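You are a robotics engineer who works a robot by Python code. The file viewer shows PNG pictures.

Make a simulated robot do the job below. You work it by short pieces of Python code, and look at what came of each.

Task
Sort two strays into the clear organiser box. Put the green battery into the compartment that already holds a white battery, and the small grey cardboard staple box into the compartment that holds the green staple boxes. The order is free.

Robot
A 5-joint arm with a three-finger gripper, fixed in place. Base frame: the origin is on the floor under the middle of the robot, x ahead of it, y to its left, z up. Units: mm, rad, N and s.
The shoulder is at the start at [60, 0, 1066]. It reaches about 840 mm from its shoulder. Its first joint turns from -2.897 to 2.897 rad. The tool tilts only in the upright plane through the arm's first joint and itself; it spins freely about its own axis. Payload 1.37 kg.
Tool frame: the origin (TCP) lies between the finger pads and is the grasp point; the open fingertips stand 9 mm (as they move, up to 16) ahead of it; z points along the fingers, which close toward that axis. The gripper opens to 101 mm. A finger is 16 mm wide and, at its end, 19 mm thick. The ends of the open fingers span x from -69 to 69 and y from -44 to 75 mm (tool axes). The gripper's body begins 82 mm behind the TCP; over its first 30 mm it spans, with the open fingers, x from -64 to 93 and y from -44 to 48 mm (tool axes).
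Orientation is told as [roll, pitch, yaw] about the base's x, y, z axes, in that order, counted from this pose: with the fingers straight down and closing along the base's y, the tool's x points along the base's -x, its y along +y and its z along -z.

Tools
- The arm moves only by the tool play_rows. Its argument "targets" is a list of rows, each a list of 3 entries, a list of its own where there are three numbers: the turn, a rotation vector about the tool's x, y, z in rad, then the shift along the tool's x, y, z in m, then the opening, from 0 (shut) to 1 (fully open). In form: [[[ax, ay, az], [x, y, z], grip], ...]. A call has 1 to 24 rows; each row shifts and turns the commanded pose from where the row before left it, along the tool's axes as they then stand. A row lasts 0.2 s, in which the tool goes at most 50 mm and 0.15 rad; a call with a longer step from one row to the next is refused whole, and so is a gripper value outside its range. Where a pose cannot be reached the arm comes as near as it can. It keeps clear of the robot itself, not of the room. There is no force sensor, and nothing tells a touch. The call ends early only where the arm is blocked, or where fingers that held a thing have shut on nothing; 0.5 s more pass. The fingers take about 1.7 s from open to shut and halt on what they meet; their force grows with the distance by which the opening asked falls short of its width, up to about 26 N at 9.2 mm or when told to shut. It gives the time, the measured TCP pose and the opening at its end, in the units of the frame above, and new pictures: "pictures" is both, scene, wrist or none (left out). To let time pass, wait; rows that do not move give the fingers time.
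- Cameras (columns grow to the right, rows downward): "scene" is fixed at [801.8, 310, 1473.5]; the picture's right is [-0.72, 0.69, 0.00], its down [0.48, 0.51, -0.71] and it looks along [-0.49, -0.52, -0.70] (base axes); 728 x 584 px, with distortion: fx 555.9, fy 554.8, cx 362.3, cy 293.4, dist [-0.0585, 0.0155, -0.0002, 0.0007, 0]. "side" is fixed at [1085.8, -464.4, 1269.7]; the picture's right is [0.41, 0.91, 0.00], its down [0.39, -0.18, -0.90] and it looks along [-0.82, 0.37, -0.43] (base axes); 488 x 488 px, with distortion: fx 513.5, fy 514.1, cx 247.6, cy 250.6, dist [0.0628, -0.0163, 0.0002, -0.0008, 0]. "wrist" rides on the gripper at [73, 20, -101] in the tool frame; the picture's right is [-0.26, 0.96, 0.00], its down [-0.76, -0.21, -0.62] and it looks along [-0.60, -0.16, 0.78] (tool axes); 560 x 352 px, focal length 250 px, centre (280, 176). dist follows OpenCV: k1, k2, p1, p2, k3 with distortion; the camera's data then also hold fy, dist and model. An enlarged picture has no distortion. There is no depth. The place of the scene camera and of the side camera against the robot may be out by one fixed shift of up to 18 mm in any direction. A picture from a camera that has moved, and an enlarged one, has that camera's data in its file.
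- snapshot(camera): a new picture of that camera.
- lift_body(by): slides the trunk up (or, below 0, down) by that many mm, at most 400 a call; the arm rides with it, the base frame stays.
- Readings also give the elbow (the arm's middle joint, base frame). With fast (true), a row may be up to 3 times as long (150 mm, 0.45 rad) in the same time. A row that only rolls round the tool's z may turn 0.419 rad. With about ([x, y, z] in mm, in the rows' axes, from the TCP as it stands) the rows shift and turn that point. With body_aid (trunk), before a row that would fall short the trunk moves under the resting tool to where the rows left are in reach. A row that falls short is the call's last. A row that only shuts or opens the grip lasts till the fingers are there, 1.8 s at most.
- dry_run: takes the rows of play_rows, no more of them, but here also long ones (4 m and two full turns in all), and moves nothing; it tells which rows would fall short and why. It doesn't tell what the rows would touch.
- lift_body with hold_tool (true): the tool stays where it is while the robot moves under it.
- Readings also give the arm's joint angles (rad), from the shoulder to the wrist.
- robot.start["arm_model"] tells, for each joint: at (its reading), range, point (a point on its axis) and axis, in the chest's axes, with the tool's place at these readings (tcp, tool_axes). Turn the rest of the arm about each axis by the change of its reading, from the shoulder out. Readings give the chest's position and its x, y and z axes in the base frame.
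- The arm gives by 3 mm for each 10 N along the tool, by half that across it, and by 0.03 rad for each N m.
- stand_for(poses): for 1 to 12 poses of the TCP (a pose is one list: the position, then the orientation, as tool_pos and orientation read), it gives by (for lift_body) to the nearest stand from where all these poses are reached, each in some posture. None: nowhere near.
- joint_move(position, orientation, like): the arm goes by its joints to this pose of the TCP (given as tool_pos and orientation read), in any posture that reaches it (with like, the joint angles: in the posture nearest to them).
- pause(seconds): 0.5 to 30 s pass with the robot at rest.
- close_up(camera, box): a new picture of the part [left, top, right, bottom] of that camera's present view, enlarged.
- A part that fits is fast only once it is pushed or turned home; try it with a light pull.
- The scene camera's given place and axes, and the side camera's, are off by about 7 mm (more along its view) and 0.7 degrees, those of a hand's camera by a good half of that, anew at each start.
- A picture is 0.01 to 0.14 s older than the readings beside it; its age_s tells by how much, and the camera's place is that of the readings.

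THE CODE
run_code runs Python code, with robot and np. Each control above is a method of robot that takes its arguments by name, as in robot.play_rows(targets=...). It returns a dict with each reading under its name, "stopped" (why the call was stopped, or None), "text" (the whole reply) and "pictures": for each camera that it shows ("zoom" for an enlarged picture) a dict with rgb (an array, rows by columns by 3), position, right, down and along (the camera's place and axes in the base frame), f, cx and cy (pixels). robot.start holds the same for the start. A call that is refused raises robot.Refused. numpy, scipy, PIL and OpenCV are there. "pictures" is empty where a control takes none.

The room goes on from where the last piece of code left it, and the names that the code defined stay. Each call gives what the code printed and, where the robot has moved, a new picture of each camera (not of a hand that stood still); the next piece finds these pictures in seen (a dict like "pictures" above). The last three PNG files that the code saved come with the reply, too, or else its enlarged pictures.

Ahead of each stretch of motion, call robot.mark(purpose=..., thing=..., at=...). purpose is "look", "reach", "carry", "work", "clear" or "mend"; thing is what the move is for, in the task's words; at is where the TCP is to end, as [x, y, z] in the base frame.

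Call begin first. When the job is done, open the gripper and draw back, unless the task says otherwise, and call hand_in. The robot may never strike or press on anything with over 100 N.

Request:
begin()

```text
The code runs in /workdir/runs/start0.
t: 0.0
tool_pos: [419.0, 115.7, 1127.5]
orientation: [-0.001, 0.0, 0.0]
grip_width: 98.4
joint angles: [-0.309, 0.236, 0.0, 1.555, 0.0, 1.351, 0.307]
elbow: [166.9, 33.8, 1383.1]
trunk travel left (down, up): [-465.0, 125.0]
chest position: [0.2, 1.4, 1065.1]
chest axes: [[1.0, 0.0002, 0.0003], [-0.0002, 1.0, -0.001], [-0.0003, 0.001, 1.0]]
at 0 s; pictures: scene, wrist, side
```

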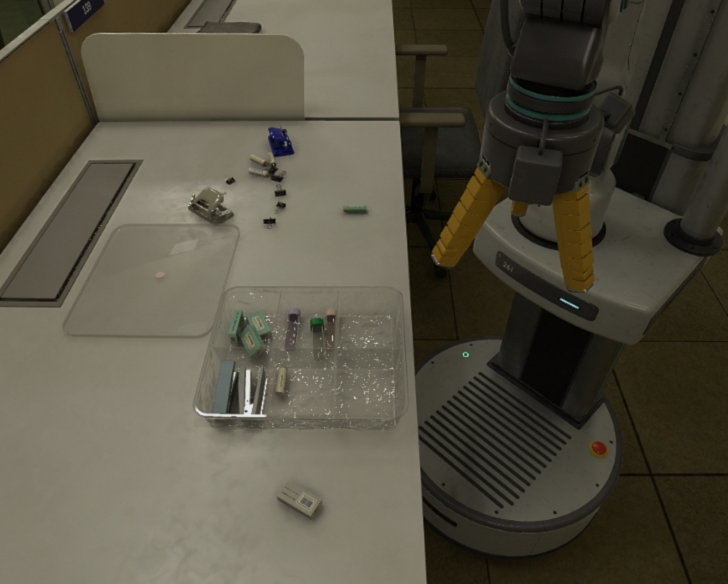

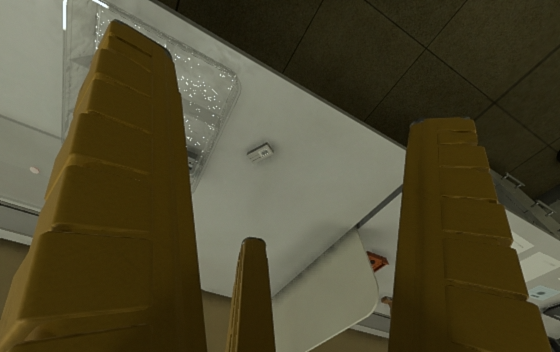

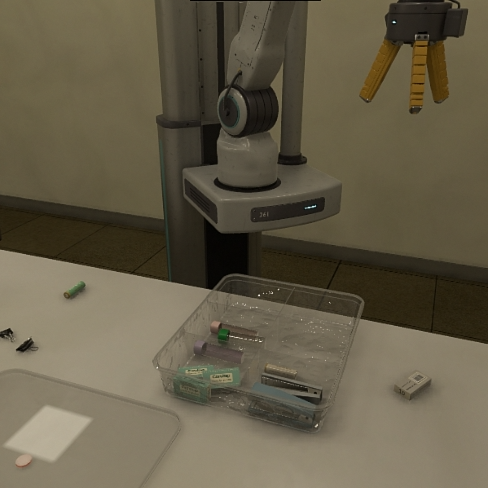

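```python
print(robot.start.keys())
print(robot.start['text'])
print(robot.start['arm_model'])
for k,v in robot.start['pictures'].items():
    print(k,{a:b for a,b in v.items() if a!='rgb'})
z1=robot.close_up(camera='scene',box=[180,270,420,440])
z2=robot.close_up(camera='side',box=[140,260,380,440])
z3=robot.close_up(camera='scene',box=[260,465,340,535])
print(z1['text'])
print({a:b for a,b in z1['pictures']['zoom'].items() if a!='rgb'})
```

```text
dict_keys(['stopped', 'text', 't', 'tool_pos', 'orientation', 'grip_width', 'joint angles', 'elbow', 'trunk travel left (down, up)', 'chest position', 'chest axes', 'pictures', 'arm_model'])
t: 0.0
tool_pos: [419.0, 115.7, 1127.5]
orientation: [-0.001, 0.0, 0.0]
grip_width: 98.4
joint angles: [-0.309, 0.236, 0.0, 1.555, 0.0, 1.351, 0.307]
elbow: [166.9, 33.8, 1383.1]
trunk travel left (down, up): [-465.0, 125.0]
chest position: [0.2, 1.4, 1065.1]
chest axes: [[1.0, 0.0002, 0.0003], [-0.0002, 1.0, -0.001], [-0.0003, 0.001, 1.0]]
{'at': [-0.30823, 0.23597, 0.0, 1.55526, 0.0, 1.35036, 0.30805], 'range': [[-2.86234, 2.86234], [-1.46608, 2.05949], [0.0, 0.0], [0.03491, 2.56563], [0.0, 0.0], [-2.00713, 2.00713], [-3.00197, 3.00197]], 'point': [[60.2, -0.9, -156.3], [60.3, -1.0, 0.1], [82.9, 6.1, 98.6], [168.1, 33.0, 320.3], [253.7, 60.2, 336.0], [420.1, 113.2, 296.9], [420.1, 113.3, 226.9]], 'axis': [[-0.0003, 0.001, -1.0], [-0.3034, 0.9529, 0.001], [0.0, 0.0, 0.0], [-0.3034, 0.9529, 0.001], [0.0, 0.0, 0.0], [-0.3034, 0.9529, 0.001], [-0.0002, 0.001, -1.0]], 'slides': [False, False, False, False, False, False, False], 'tcp': [420.1, 113.5, 62.0], 'tool_axes': [[-1.0, -0.0002, 0.0002], [-0.0002, 1.0, 0.001], [-0.0002, 0.001, -1.0]]}
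scene {'position': array([ 801.8,  310. , 1473.5]), 'right': array([-0.7239,  0.6899,  0.    ]), 'down': array([ 0.4848,  0.5087, -0.7114]), 'along': array([-0.4909, -0.515 , -0.7027]), 'f': 555.9, 'cx': 362.3, 'cy': 293.4, 'fy': 554.8, 'dist': array([-0.0585,  0.0155, -0.0002,  0.0007,  0.    ]), 'model': 'radial', 'age_s': 0.099}
wrist {'position': array([ 347. ,  136.9, 1227.5]), 'right': array([ 2.639e-01,  9.646e-01, -3.000e-04]), 'down': array([ 0.7559, -0.2066,  0.6211]), 'along': array([ 0.5991, -0.1641, -0.7837]), 'f': 250.5, 'cx': 280.0, 'cy': 176.0, 'age_s': 0.114}
side {'position': array([1085.8, -464.4, 1269.7]), 'right': array([0.4135, 0.9105, 0.    ]), 'down': array([ 0.3886, -0.1765, -0.9044]), 'along': array([-0.8234,  0.3739, -0.4268]), 'f': 513.5, 'cx': 247.6, 'cy': 250.6, 'fy': 514.1, 'dist': array([ 0.0628, -0.0163,  0.0002, -0.0008,  0.    ]), 'model': 'radial', 'age_s': 0.11}
3.00 times; it has an f, cx and cy of its own
{'position': array([ 801.8,  310. , 1473.5]), 'right': array([-0.7239,  0.6899,  0.    ]), 'down': array([ 0.4848,  0.5087, -0.7114]), 'along': array([-0.4909, -0.515 , -0.7027]), 'f': 1670.0, 'cx': 553.7, 'cy': 102.9, 'age_s': 0.099}
at 0 s; pictures: 002_zoom.png, 003_zoom.png, 004_zoom.png
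```

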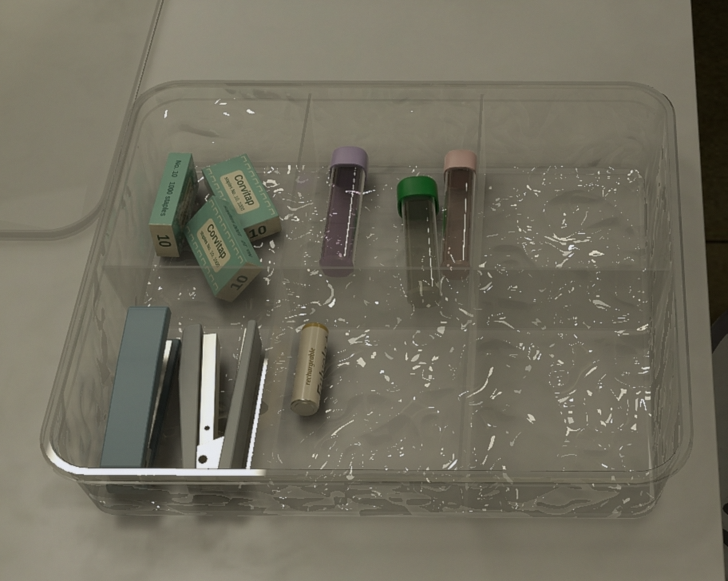

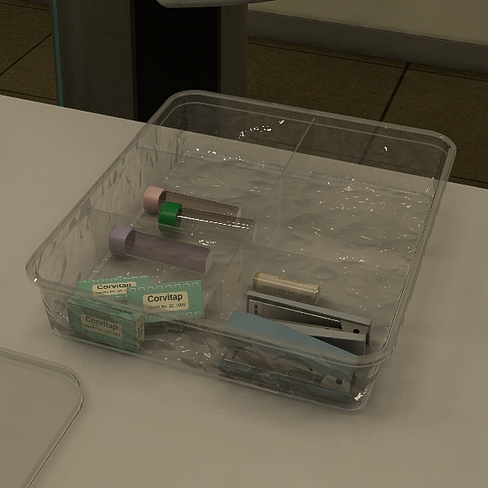

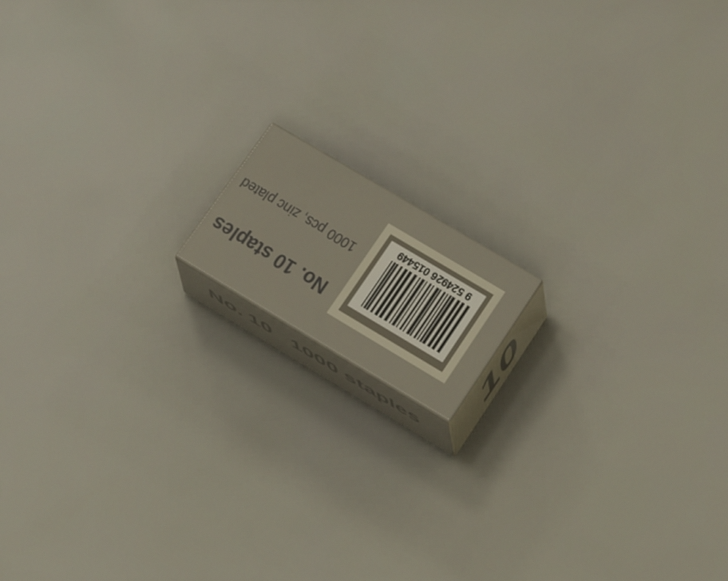

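```python
z4=robot.close_up(camera='side',box=[380,355,445,420])
z5=robot.close_up(camera='side',box=[45,260,105,320])
z6=robot.close_up(camera='scene',box=[320,180,390,236])
for z in (z1,z2,z3,z4,z5,z6): print(z['text'],{a:b for a,b in z['pictures']['zoom'].items() if a in('f','cx','cy')},z['pictures']['zoom']['rgb'].shape)
```

```text
3.00 times; it has an f, cx and cy of its own {'f': 1670.0, 'cx': 553.7, 'cy': 102.9} (581, 728, 3)
2.04 times; it has an f, cx and cy of its own {'f': 1047.7, 'cx': 218.7, 'cy': 43.0} (488, 488, 3)
8.03 times; it has an f, cx and cy of its own {'f': 4465.3, 'cx': 870.8, 'cy': -1389.1} (581, 728, 3)
7.59 times; it has an f, cx and cy of its own {'f': 3897.1, 'cx': -995.5, 'cy': -783.2} (488, 488, 3)
8.19 times; it has an f, cx and cy of its own {'f': 4205.1, 'cx': 1645.1, 'cy': -75.9} (488, 488, 3)
10.31 times; it has an f, cx and cy of its own {'f': 5729.7, 'cx': 439.7, 'cy': 1174.3} (581, 728, 3)
at 0 s; pictures: 005_zoom.png, 006_zoom.png, 007_zoom.png
```

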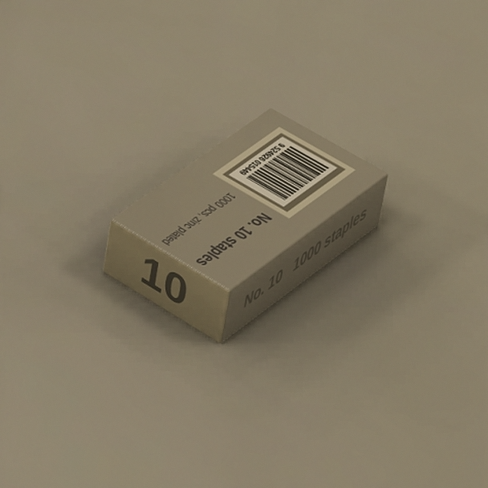

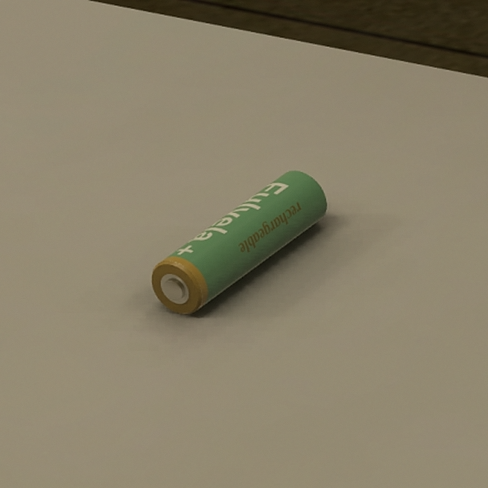

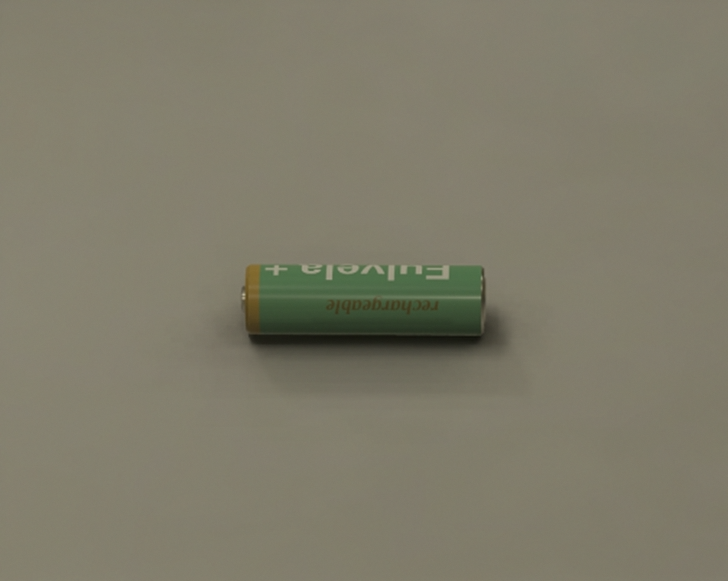

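```python
import cv2
from PIL import Image
def Z(z): return z['pictures']['zoom']
def ray(c,uv):
    u,v=uv
    if 'dist' in c:
        K=np.array([[c['f'],0,c['cx']],[0,c.get('fy',c['f']),c['cy']],[0,0,1.]])
        x,y=cv2.undistortPoints(np.array([[[u,v]]],float),K,np.array(c['dist']))[0,0]
    else: x,y=(u-c['cx'])/c['f'],(v-c['cy'])/c['f']
    d=x*np.array(c['right'])+y*np.array(c['down'])+np.array(c['along'])
    return np.array(c['position'],float),d/np.linalg.norm(d)
def tri(*obs):
    A=np.zeros((3,3));b=np.zeros(3);R=[ray(c,uv) for c,uv in obs]
    for p,d in R:
        M=np.eye(3)-np.outer(d,d);A+=M;b+=M@p
    X=np.linalg.solve(A,b)
    return X,[round(float(np.linalg.norm(np.cross(X-p,d))),1) for p,d in R]
def onz(c,uv,z):
    p,d=ray(c,uv);return p+d*(z-p[2])/d[2]
def proj(c,X):
    q=np.array(X,float)-c['position'];x,y,z=q@c['right'],q@c['down'],q@c['along'];x/=z;y/=z
    if 'dist' in c:
        k1,k2,p1,p2,k3=c['dist'];r2=x*x+y*y;s=1+k1*r2+k2*r2*r2
        x,y=x*s+2*p1*x*y+p2*(r2+2*x*x),y*s+p1*(r2+2*y*y)+2*p2*x*y
    return np.array([c['f']*x+c['cx'],c.get('fy',c['f'])*y+c['cy']])
np.set_printoptions(precision=1,suppress=True)
sb={'A':((274,124),(112,218)),'B':((176,256),(229,290)),'C':((450,419),(388,174)),'D':((542,281),(271,109)),'Bb':((185,293),(221,343)),'Cb':((455,456),(378,228))}
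P={}
for k,(a,b) in sb.items():
    P[k],e=tri((Z(z3),a),(Z(z4),b));print(k,P[k],e)
for a,b in ['AB','BC','CD','DA',('B','Bb'),('C','Cb')]: print(a,b,np.linalg.norm(P[a]-P[b]))
print('nub',tri((Z(z6),(241,298)),(Z(z5),(173,289))))
print('minus',tri((Z(z6),(484,300)),(Z(z5),(301,197))))
print('white +',tri((Z(z1),(315,330)),(Z(z2),(256,281))))
print('white -',tri((Z(z1),(305,406)),(Z(z2),(319,295))))
print('green cap',tri((Z(z1),(417,192)),(Z(z2),(169,215))))
print('pink cap',tri((Z(z1),(460,163)),(Z(z2),(154,199))))
print('purple cap',tri((Z(z1),(349,160)),(Z(z2),(121,240))))
W0=robot.start['pictures']['wrist'];S0=robot.start['pictures']['scene'];D0=robot.start['pictures']['side']
zw=robot.close_up(camera='wrist',box=[230,130,290,172])
zg1=robot.close_up(camera='scene',box=[410,140,630,310])
zg2=robot.close_up(camera='side',box=[345,0,475,130])
```

```text
A [627.4 -16.8 767.6] [2.7, 2.7]
B [653.2  -9.9 767.5] [2.8, 2.8]
C [638.3  42.1 767.1] [2.3, 2.3]
D [612.7  34.8 767. ] [2.4, 2.4]
Bb [653.2  -9.6 754.5] [2.8, 2.8]
Cb [638.4  42.2 753.6] [2.4, 2.4]
A B 26.74657223864891
B C 54.04005850137065
C D 26.59309332377427
D A 53.71241101051394
B Bb 12.98634679186356
C Cb 13.512151838911103
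nub (array([ 158.6, -424.5,  767.3]), [1.0, 1.0])
minus (array([ 121.7, -390.1,  765.9]), [0.6, 0.6])
white + (array([ 515.6, -172.9,  766.8]), [2.1, 2.1])
white - (array([ 549.5, -137.6,  766.9]), [1.8, 1.8])
green cap (array([ 417.6, -204.7,  774.8]), [1.4, 1.4])
pink cap (array([ 384.6, -206. ,  771.8]), [0.2, 0.2])
purple cap (array([ 429.8, -251.4,  772.9]), [0.4, 0.4])
at 0 s; pictures: 008_zoom.png, 009_zoom.png, 010_zoom.png
```

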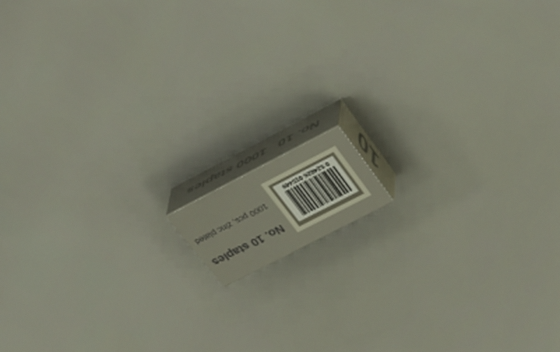

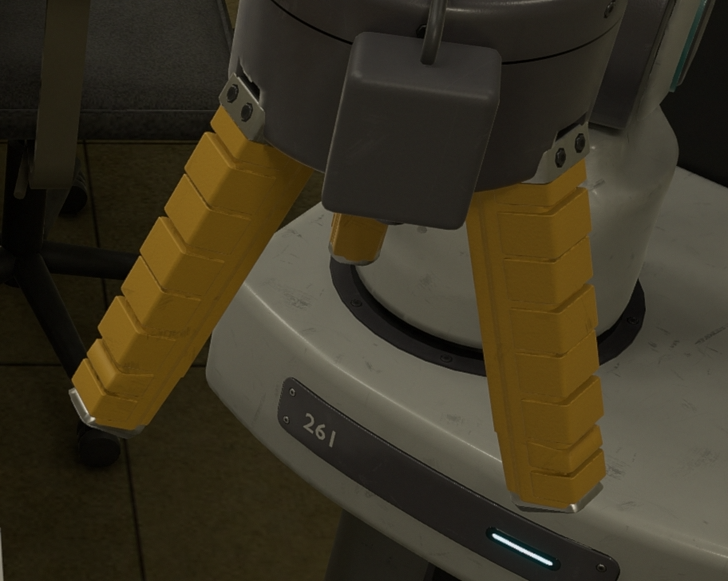

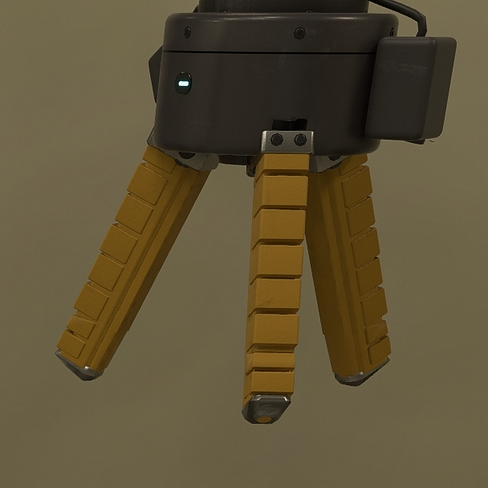

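```python
za=robot.close_up(camera='scene',box=[195,275,315,371])
zb=robot.close_up(camera='side',box=[145,315,275,445])
zc=robot.close_up(camera='scene',box=[245,335,365,431])
for k,uv in {'A':(166,214),'B':(222,288),'C':(394,200),'D':(339,124)}.items():
    print(k,tri((Z(z3),sb[k][0]),(Z(z4),sb[k][1]),(Z(zw),uv)), onz(Z(zw),uv,767),onz(Z(zw),uv,757))
print('tips',tri((Z(zg1),(100,427)),(Z(zg2),(265,415))),tri((Z(zg1),(555,505)),(Z(zg2),(358,379))))
```

```text
A (array([626.1, -16.6, 766. ]), [3.2, 2.6, 1.3]) [624.  -15.8 767. ] [630.  -19.1 757. ]
B (array([652.3,  -9.8, 766.2]), [3.2, 2.6, 1.0]) [650.6  -9.4 767. ] [657.2 -12.6 757. ]
C (array([637.4,  42.5, 765.8]), [2.6, 2.2, 1.0]) [635.6  43.3 767. ] [641.9  41.3 757. ]
D (array([611.7,  35.3, 765.6]), [2.8, 2.3, 1.1]) [609.7  36.2 767. ] [615.4  34.  757. ]
tips (array([ 481.8,   80.4, 1128.6]), [0.8, 0.8]) (array([ 416. ,  187.9, 1126.6]), [0.9, 0.9])
at 0 s; pictures: 011_zoom.png, 012_zoom.png, 013_zoom.png
```

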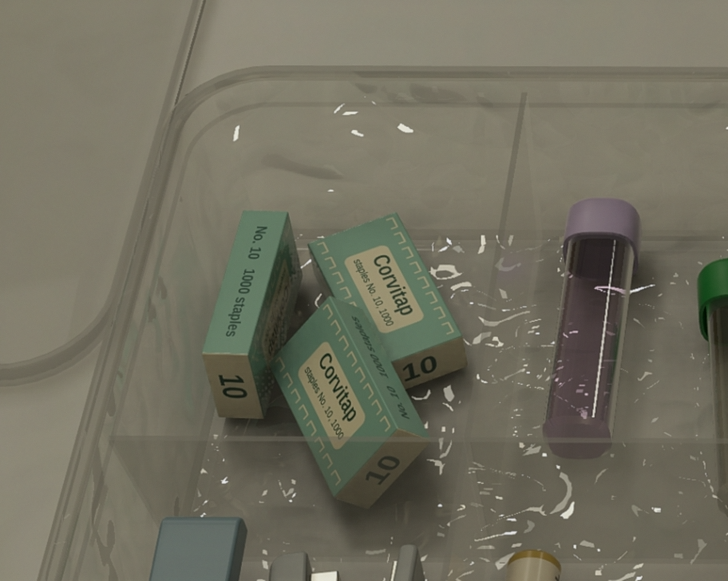

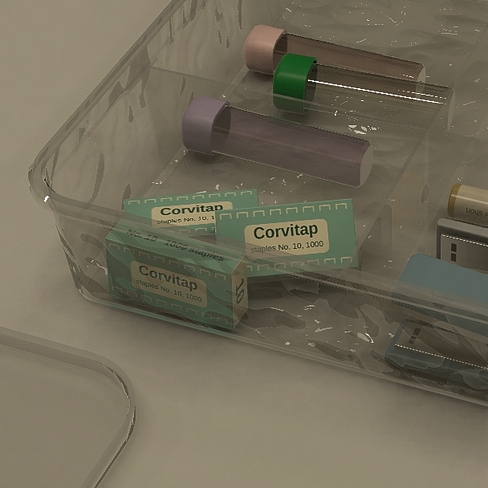

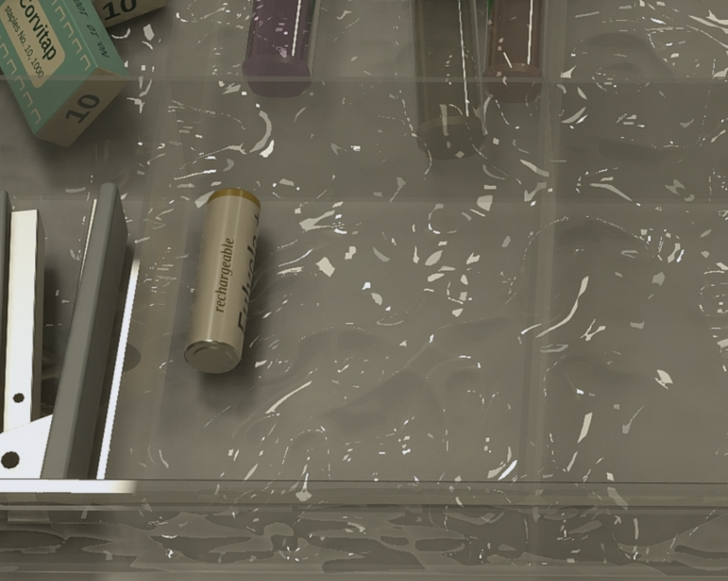

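```python
print('d1 far top',tri((Z(z1),(310,95)),(Z(z2),(91,209))))
print('d2 far top',tri((Z(z1),(482,96)),(Z(z2),(137,147))))
print('long right top',tri((Z(z1),(672,270)),(Z(z2),(314,118))))
def enh(img,name,s=1.5,clip=4):
    lab=cv2.cvtColor(np.ascontiguousarray(img),cv2.COLOR_RGB2LAB)
    lab[...,0]=cv2.createCLAHE(clip,(4,4)).apply(lab[...,0])
    o=cv2.resize(cv2.cvtColor(lab,cv2.COLOR_LAB2RGB),None,fx=s,fy=s,interpolation=cv2.INTER_CUBIC)
    Image.fromarray(o).save(name);return o
enh(Z(z1)['rgb'],'e1.png',1.5);enh(Z(z2)['rgb'],'e2.png',2);
```

```text
d1 far top (array([ 434.4, -275.6,  811.7]), [0.7, 0.7])
d2 far top (array([ 361.8, -210.3,  809.9]), [1.9, 1.9])
long right top (array([376.3, -47.8, 808.3]), [1.2, 1.2])
at 0 s; pictures: e1.png, e2.png
```

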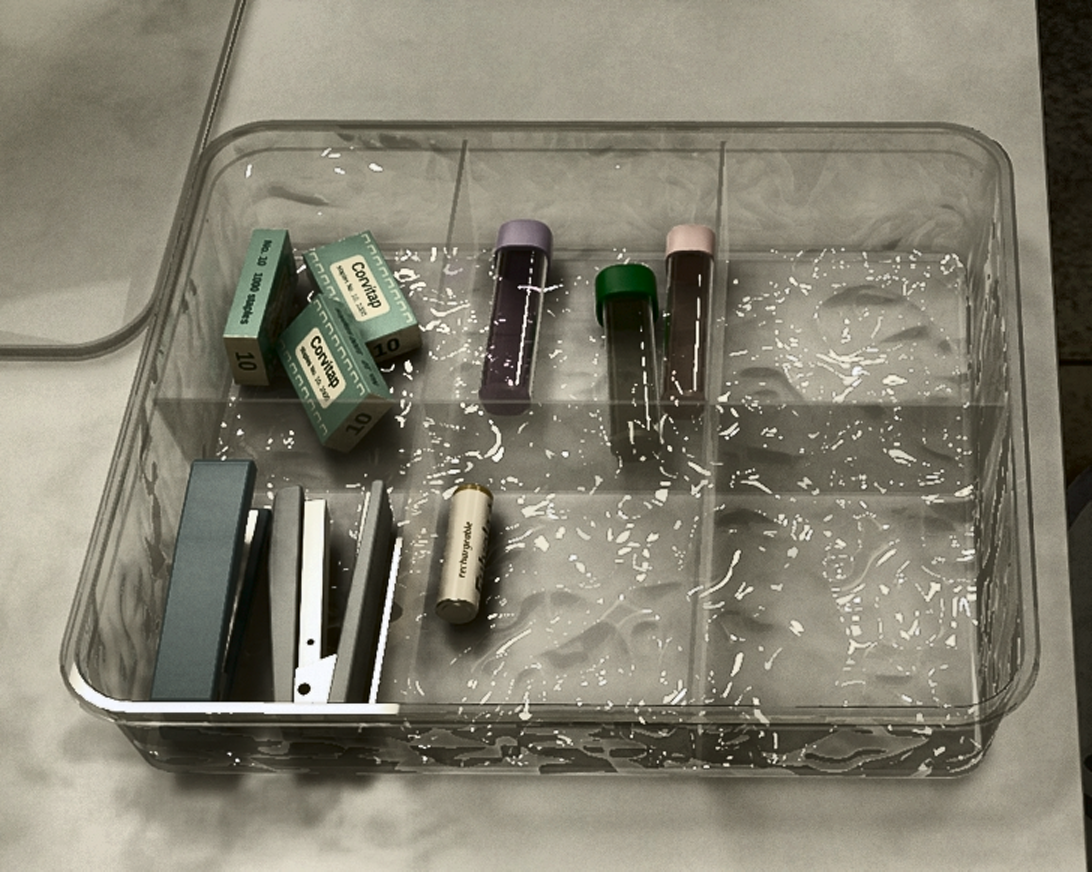

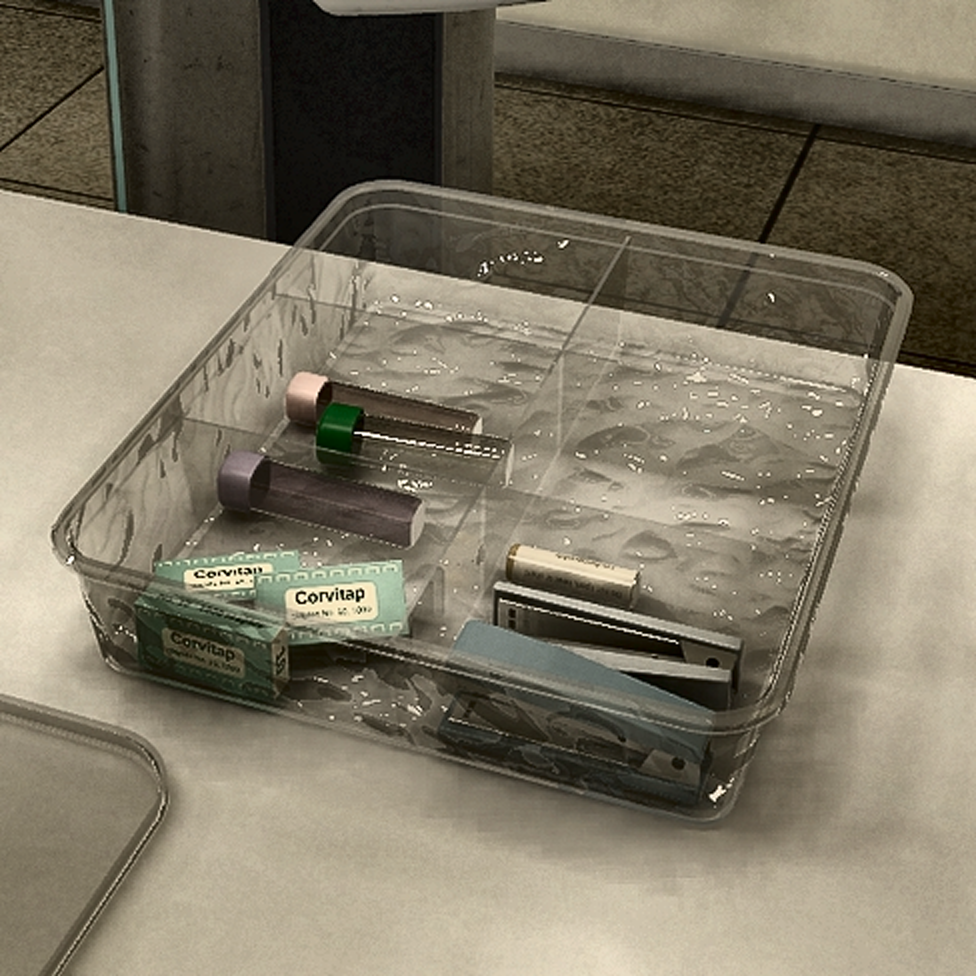

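```python
def s1(u,v): return (u/1.5,v/1.5)
def s2(u,v): return (u/2,v/2)
O=np.array([434.4,-275.6,0]);
Lr=onz(Z(z1),s1(1006,404),809.5);Ll=onz(Z(z1),s1(155,399),810.5)
ea=(Lr-Ll)*[1,1,0];print(Ll,Lr,np.linalg.norm(ea));ea/=np.linalg.norm(ea);eb=np.array([ea[1],-ea[0],0]);print(ea*100,eb*100)
def ab(X): return np.array([(X-O)@ea,(X-O)@eb,X[2]])
for n,uv,z in [('Ll',(155,399),810),('Lr',(1006,404),810),('d1far',(465,142),811),('d2far',(723,144),810),('d2near',(698,720),809),('d1near',(385,720),809),('cross2',(712,403),810),('longbot',(600,492),758),('d1 bot',(418,560),758),('farbot',(600,249),760)]:
    print(n,ab(onz(Z(z1),s1(*uv),z)))
for z in (815,820,825):
    print(z,'far rim',ab(onz(Z(z1),s1(500,121),z)),ab(onz(Z(z2),s2(165,385),z)),'near rim',ab(onz(Z(z1),s1(500,716),z)),ab(onz(Z(z2),s2(845,505),z)),'left',ab(onz(Z(z1),s1(133,399),z)),ab(onz(Z(z2),s2(400,655),z)))
print('standing box')
for a,b in [((243,211),(106,235)),((288,212),(122,224)),((203,354),(234,270)),((248,355),(247,258)),((219,416),(232,332))]:
    X,e=tri((Z(za),a),(Z(zb),b));print(ab(X),e)
print('leaning box')
for a,b in [((331,296),(216,205)),((400,431),(352,202)),((335,499),(357,267))]:
    X,e=tri((Z(za),a),(Z(zb),b));print(ab(X),e)
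print('flat box')
for a,b in [((396,212),(124,199)),((461,337),(257,189))]:
    X,e=tri((Z(za),a),(Z(zb),b));print(ab(X),e)
print(ab(onz(Z(za),(308,245),773)),ab(onz(Z(za),(271,362),775)))
zf1=robot.close_up(camera='wrist',box=[70,0,230,100])
zf2=robot.close_up(camera='side',box=[350,55,410,115])
zf3=robot.close_up(camera='side',box=[400,60,460,120])
```

```text
[ 588.6 -249.3  810.5] [378.4 -47.  809.5] 291.6697841201175
[-72.1  69.3  -0. ] [69.3 72.1  0. ]
Ll [-93.  125.5 810. ]
Lr [198.8 126.3 810. ]
d1far [ -0.2  -0.  811. ]
d2far [ 97.4  -0.4 810. ]
d2near [ 98.6 251.4 809. ]
d1near [  2.4 251.9 809. ]
cross2 [ 98.1 126.3 810. ]
longbot [ 56.2 124.5 758. ]
d1 bot [ -5.2 154.6 758. ]
farbot [ 48.1   7.3 760. ]
815 far rim [ 12.7  -7.4 815. ] [ 14.7 -14.7 815. ] near rim [ 38.5 254.2 815. ] [ 26.  248.5 815. ] left [-98.8 129.6 815. ] [-101.7  126.5  815. ]
820 far rim [ 13.7  -2.2 820. ] [  8. -11. 820.] near rim [ 39.3 257.4 820. ] [ 19.1 249.3 820. ] left [-96.9 133.8 820. ] [-107.1  128.5  820. ]
825 far rim [ 14.7   3.  825. ] [  1.2  -7.4 825. ] near rim [ 40.1 260.6 825. ] [ 12.2 250.  825. ] left [-95.1 138.  825. ] [-112.6  130.6  825. ]
standing box
[-79.7  20.7 788.9] [3.1, 3.1]
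[-67.6  20.3 786.2] [1.7, 1.7]
[-81.5  74.6 788.7] [2.9, 2.9]
[-69.9  74.1 786.1] [1.9, 1.9]
[-82.3  72.8 759.6] [2.5, 2.5]
leaning box
[-49.6  53.3 789.2] [3.2, 3.2]
[-24.8  99.9 785.5] [2.2, 2.2]
[-42.9 109.2 769.3] [3.0, 3.0]
flat box
[-40.1   7.2 773.7] [2.5, 2.5]
[-15.4  55.1 773.1] [2.4, 2.4]
[-63.8  23.1 773. ] [-66.6  69.3 775. ]
at 0 s; pictures: 014_zoom.png, 015_zoom.png, 016_zoom.png
```

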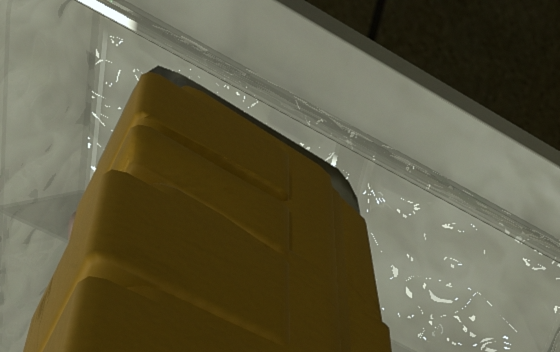

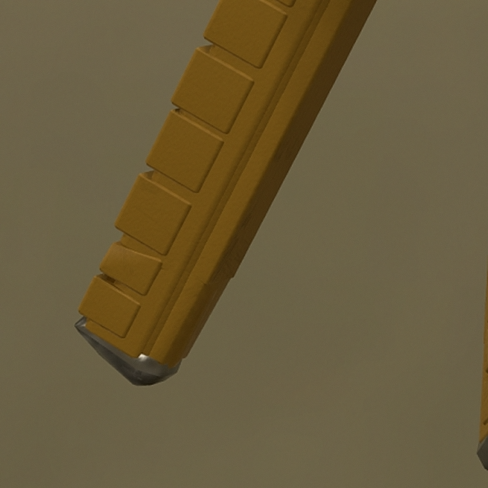

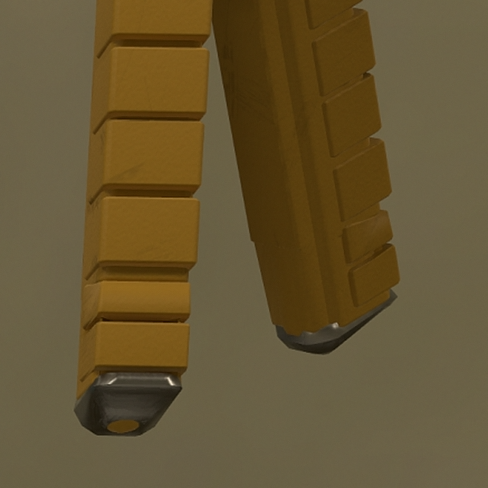

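```python
zf4=robot.close_up(camera='wrist',box=[205,228,305,291])
zf5=robot.close_up(camera='wrist',box=[370,100,530,200])
from scipy.interpolate import CubicSpline
from scipy.spatial.transform import Rotation as Rot
R0=np.diag([-1.,1,-1])
def Rt(yaw): return Rot.from_euler('z',yaw).as_matrix()@R0
def Rmeas(o): return Rot.from_euler('xyz',o).as_matrix()@R0
cmd={'p':np.array(robot.start['tool_pos'],float),'yaw':0.0,'g':1.0}
def bez(pts,t):
    pts=[np.array(p,float) for p in pts]
    while len(pts)>1: pts=[(1-t)*a+t*b for a,b in zip(pts,pts[1:])]
    return pts[0]
def plan(ctrl,yaw=None,g=None,vmax=42,wmax=0.14,nmin=2,yr=(0,1),gr=(0,1)):
    yaw=cmd['yaw'] if yaw is None else yaw; g=cmd['g'] if g is None else g
    T=np.linspace(0,1,400);C=np.array([bez([cmd['p']]+list(ctrl),t) for t in T])
    L=np.r_[0,np.cumsum(np.linalg.norm(np.diff(C,axis=0),axis=1))]
    for n in range(nmin,25):
        t=(np.arange(n)+.5)/n;v=np.minimum(1,np.minimum(t,1-t)/0.25);s=np.r_[0,np.cumsum(v)]/v.sum()
        Q=np.array([np.interp(s*L[-1],L,C[:,i]) for i in range(3)]).T
        Y=cmd['yaw']+(yaw-cmd['yaw'])*np.clip((s-yr[0])/(yr[1]-yr[0]),0,1)
        if np.linalg.norm(np.diff(Q,axis=0),axis=1).max()<=vmax and np.abs(np.diff(Y)).max()<=wmax: break
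    else: raise Exception('too long')
    G=cmd['g']+(g-cmd['g'])*np.clip((s-gr[0])/(gr[1]-gr[0]),0,1)
    rows=[[[0,0,float(-(Y[i+1]-Y[i]))],[float(x) for x in Rt(Y[i]).T@(Q[i+1]-Q[i])/1000],float(G[i+1])] for i in range(n)]
    return rows,{'p':Q[-1],'yaw':yaw,'g':g},Q
log=[]
def go(pl,pictures='wrist'):
    r=robot.play_rows(targets=pl[0],pictures=pictures) if pictures else robot.play_rows(targets=pl[0])
    cmd.update(pl[1]);log.append(r);print(r['text']);print('cmd',cmd,'stopped',r['stopped']);return r
yawB=np.radians(-74.2)
cB=np.array([631.5,13,0]);tB=cB-7.5*Rt(yawB)[:,1]
pl=plan([[tB[0]-20,tB[1]+10,1000],[tB[0],tB[1],825]],yawB,0.66)
print(len(pl[0]),pl[2])
print(robot.dry_run(targets=pl[0]+[[[0,0,0],[0,0,0.06],0.66]])['text'])
print(robot.stand_for(poses=[[tB[0],tB[1],768,0,0,yawB],[tB[0],tB[1],880,0,0,yawB],[506,-265,800,0,0,-2.337],[506,-265,880,0,0,-2.337],[140,-407,770,0,0,-0.75],[140,-407,880,0,0,-0.75],[526,-100,772,0,0,0.8],[526,-100,950,0,0,0.8]])['text'])
```

```text
13 [[ 419.   115.7 1127.5]
 [ 423.7  113.3 1124.2]
 [ 437.7  106.2 1114.2]
 [ 460.4   94.5 1096.7]
 [ 489.    79.9 1072.3]
 [ 516.1   66.1 1045.9]
 [ 541.3   53.2 1017.2]
 [ 564.2   41.5  986.2]
 [ 584.3   31.2  952.8]
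 [ 601.    22.8  917.1]
 [ 613.7   16.3  879.5]
 [ 620.6   12.8  849.5]
 [ 623.5   11.3  831.1]
 [ 624.3   11.   825. ]]
every row is in reach
by: 0.0
at 0 s; pictures: scene, wrist, side, 017_zoom.png, 018_zoom.png
```

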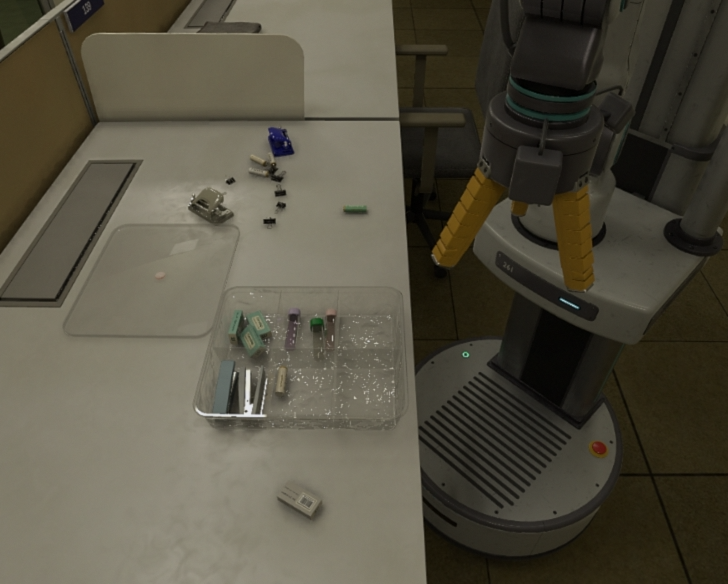

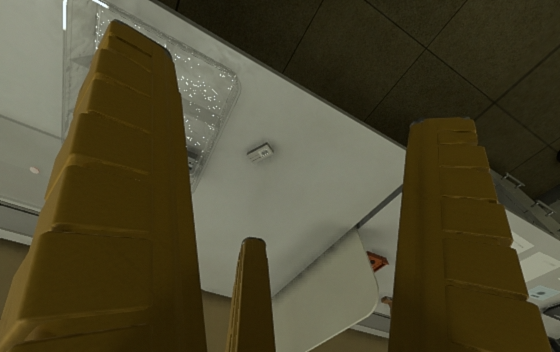

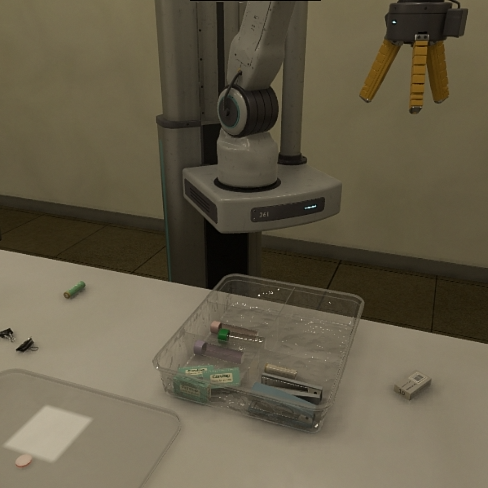

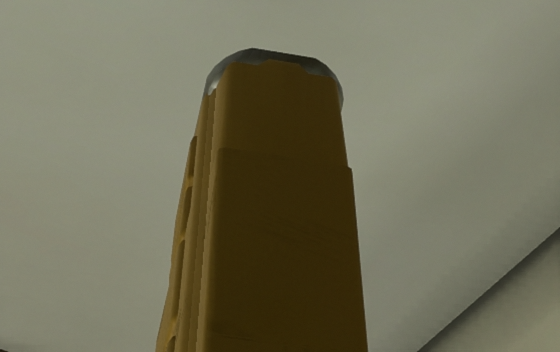

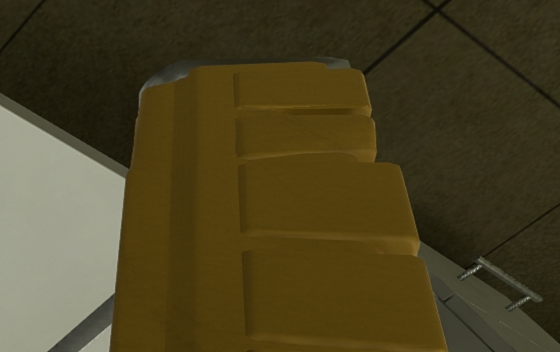

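```python
robot.mark(purpose='reach',thing='small grey cardboard staple box',at=[float(tB[0]),float(tB[1]),771])
r1=go(pl)
w1=r1['pictures']['wrist'];print({a:b for a,b in w1.items() if a!='rgb'})
def zoom_at(cam,c,X,h):
    u,v=proj(c,X);H,W=c['rgb'].shape[:2];w=h*W/H
    u=min(max(u,w),W-w);v=min(max(v,h),H-h)
    return Z(robot.close_up(camera=cam,box=[int(u-w),int(v-h),int(u+w),int(v+h)]))
q1=zoom_at('wrist',w1,[632,13,760],45)
q2=zoom_at('scene',S0,[626,13,790],65)
q3=zoom_at('side',D0,[626,13,790],50)
```

```text
t: 3.6
tool_pos: [624.3, 8.9, 826.2]
orientation: [-0.003, 0.001, -1.295]
grip_width: 64.8
joint angles: [-0.016, 1.154, 0.0, 0.974, 0.0, 1.018, 1.311]
elbow: [381.0, 7.6, 1171.5]
joints allow a turn about the tool's z of: [1.571, -4.189]
trunk travel left (down, up): [-465.0, 125.0]
chest position: [1.0, 1.4, 1065.7]
chest axes: [[1.0, 0.0, -0.0005], [0.0, 1.0, -0.0007], [0.0005, 0.0007, 1.0]]
cmd {'p': array([624.3,  11. , 825. ]), 'yaw': np.float64(-1.2950343049797925), 'g': 0.66} stopped None
{'position': array([624.4,  86.8, 927.9]), 'right': array([ 1.,  0., -0.]), 'down': array([ 0. , -0.8,  0.6]), 'along': array([ 0. , -0.6, -0.8]), 'f': 250.5, 'cx': 280.0, 'cy': 176.0, 'age_s': 0.109}
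at 4 s; pictures: scene, wrist, side, 023_zoom.png, 024_zoom.png, 025_zoom.png
```

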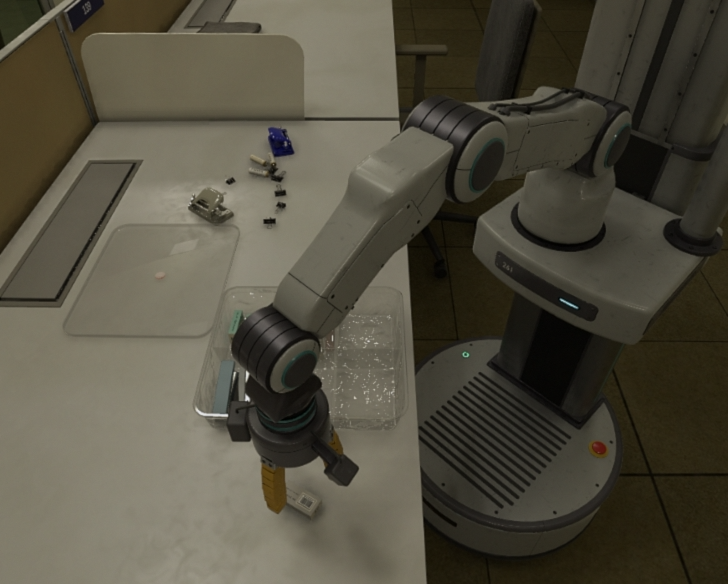

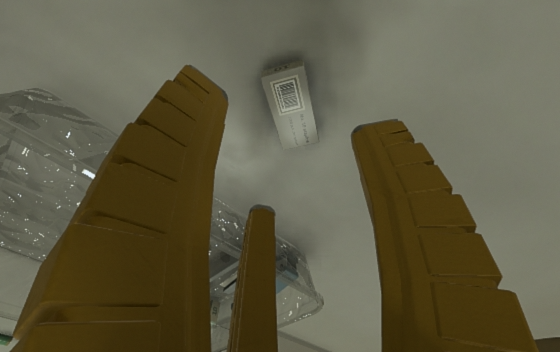

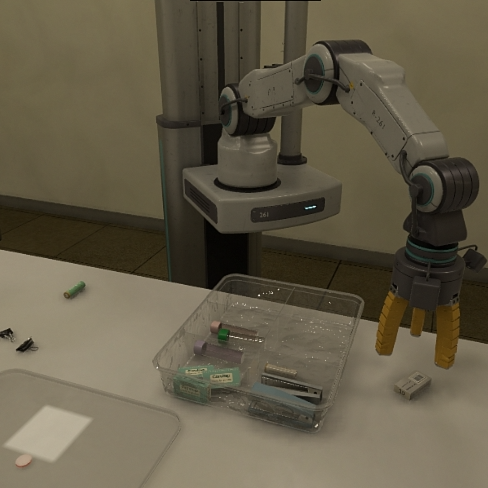

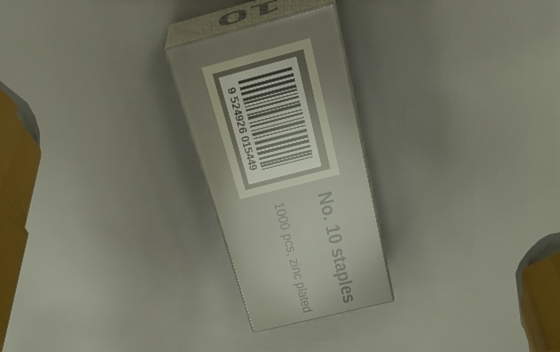

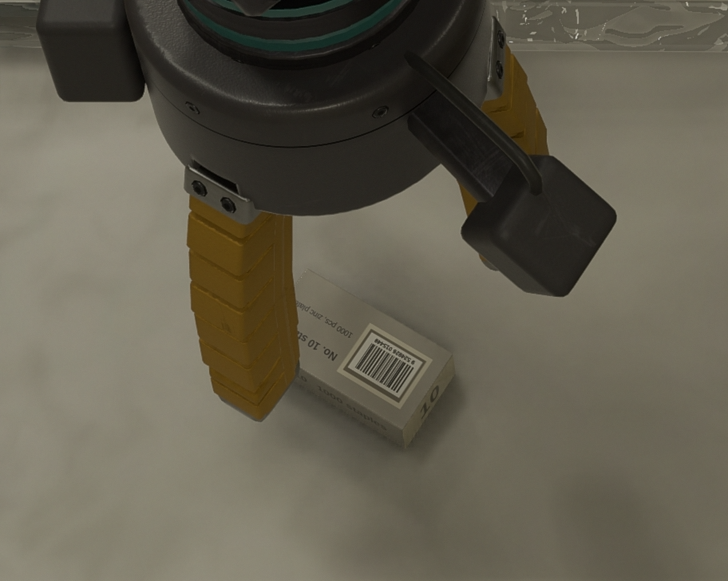

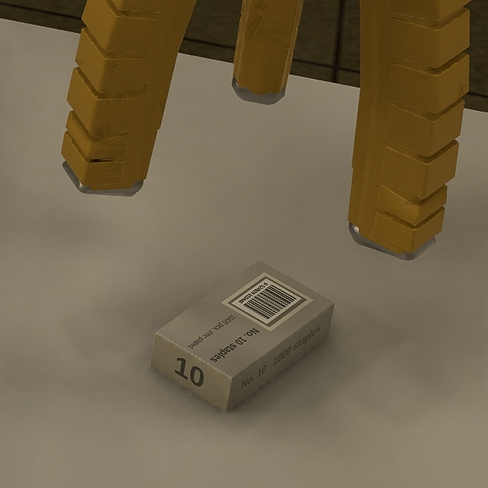

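```python
q4=Z(robot.close_up(camera='side',box=[370,275,470,375]))
q5=Z(robot.close_up(camera='wrist',box=[210,55,370,155]))
q6=Z(robot.close_up(camera='wrist',box=[0,80,330,345]))
Image.fromarray(cv2.resize(q4['rgb'],None,fx=2,fy=2,interpolation=cv2.INTER_CUBIC)).save('a.png')
enh(q5['rgb'],'b.png',2,2);enh(q2['rgb'],'c.png',1.5,2)
for k,uv in {'A':(252,331),'B':(394,301),'C':(334,6),'D':(165,49)}.items():
    print(k,tri((Z(z3),sb[k][0]),(Z(z4),sb[k][1]),(q1,uv)), onz(q1,uv,767),onz(q1,uv,762))
```

```text
A (array([627.1, -16.4, 767. ]), [2.6, 2.9, 0.7]) [627.  -15.6 767. ] [627.1 -18.7 762. ]
B (array([653.4,  -9.4, 767.2]), [2.3, 3.2, 1.0]) [653.9  -8.6 767. ] [654.9 -11.5 762. ]
C (array([638.4,  43. , 766.7]), [1.9, 2.9, 1.5]) [638.9  44.5 767. ] [639.4  43.2 762. ]
D (array([612.2,  35.9, 766.1]), [2.4, 2.7, 1.5]) [612.2  37.7 767. ] [611.8  36.2 762. ]
at 4 s; pictures: a.png, b.png, c.png
```

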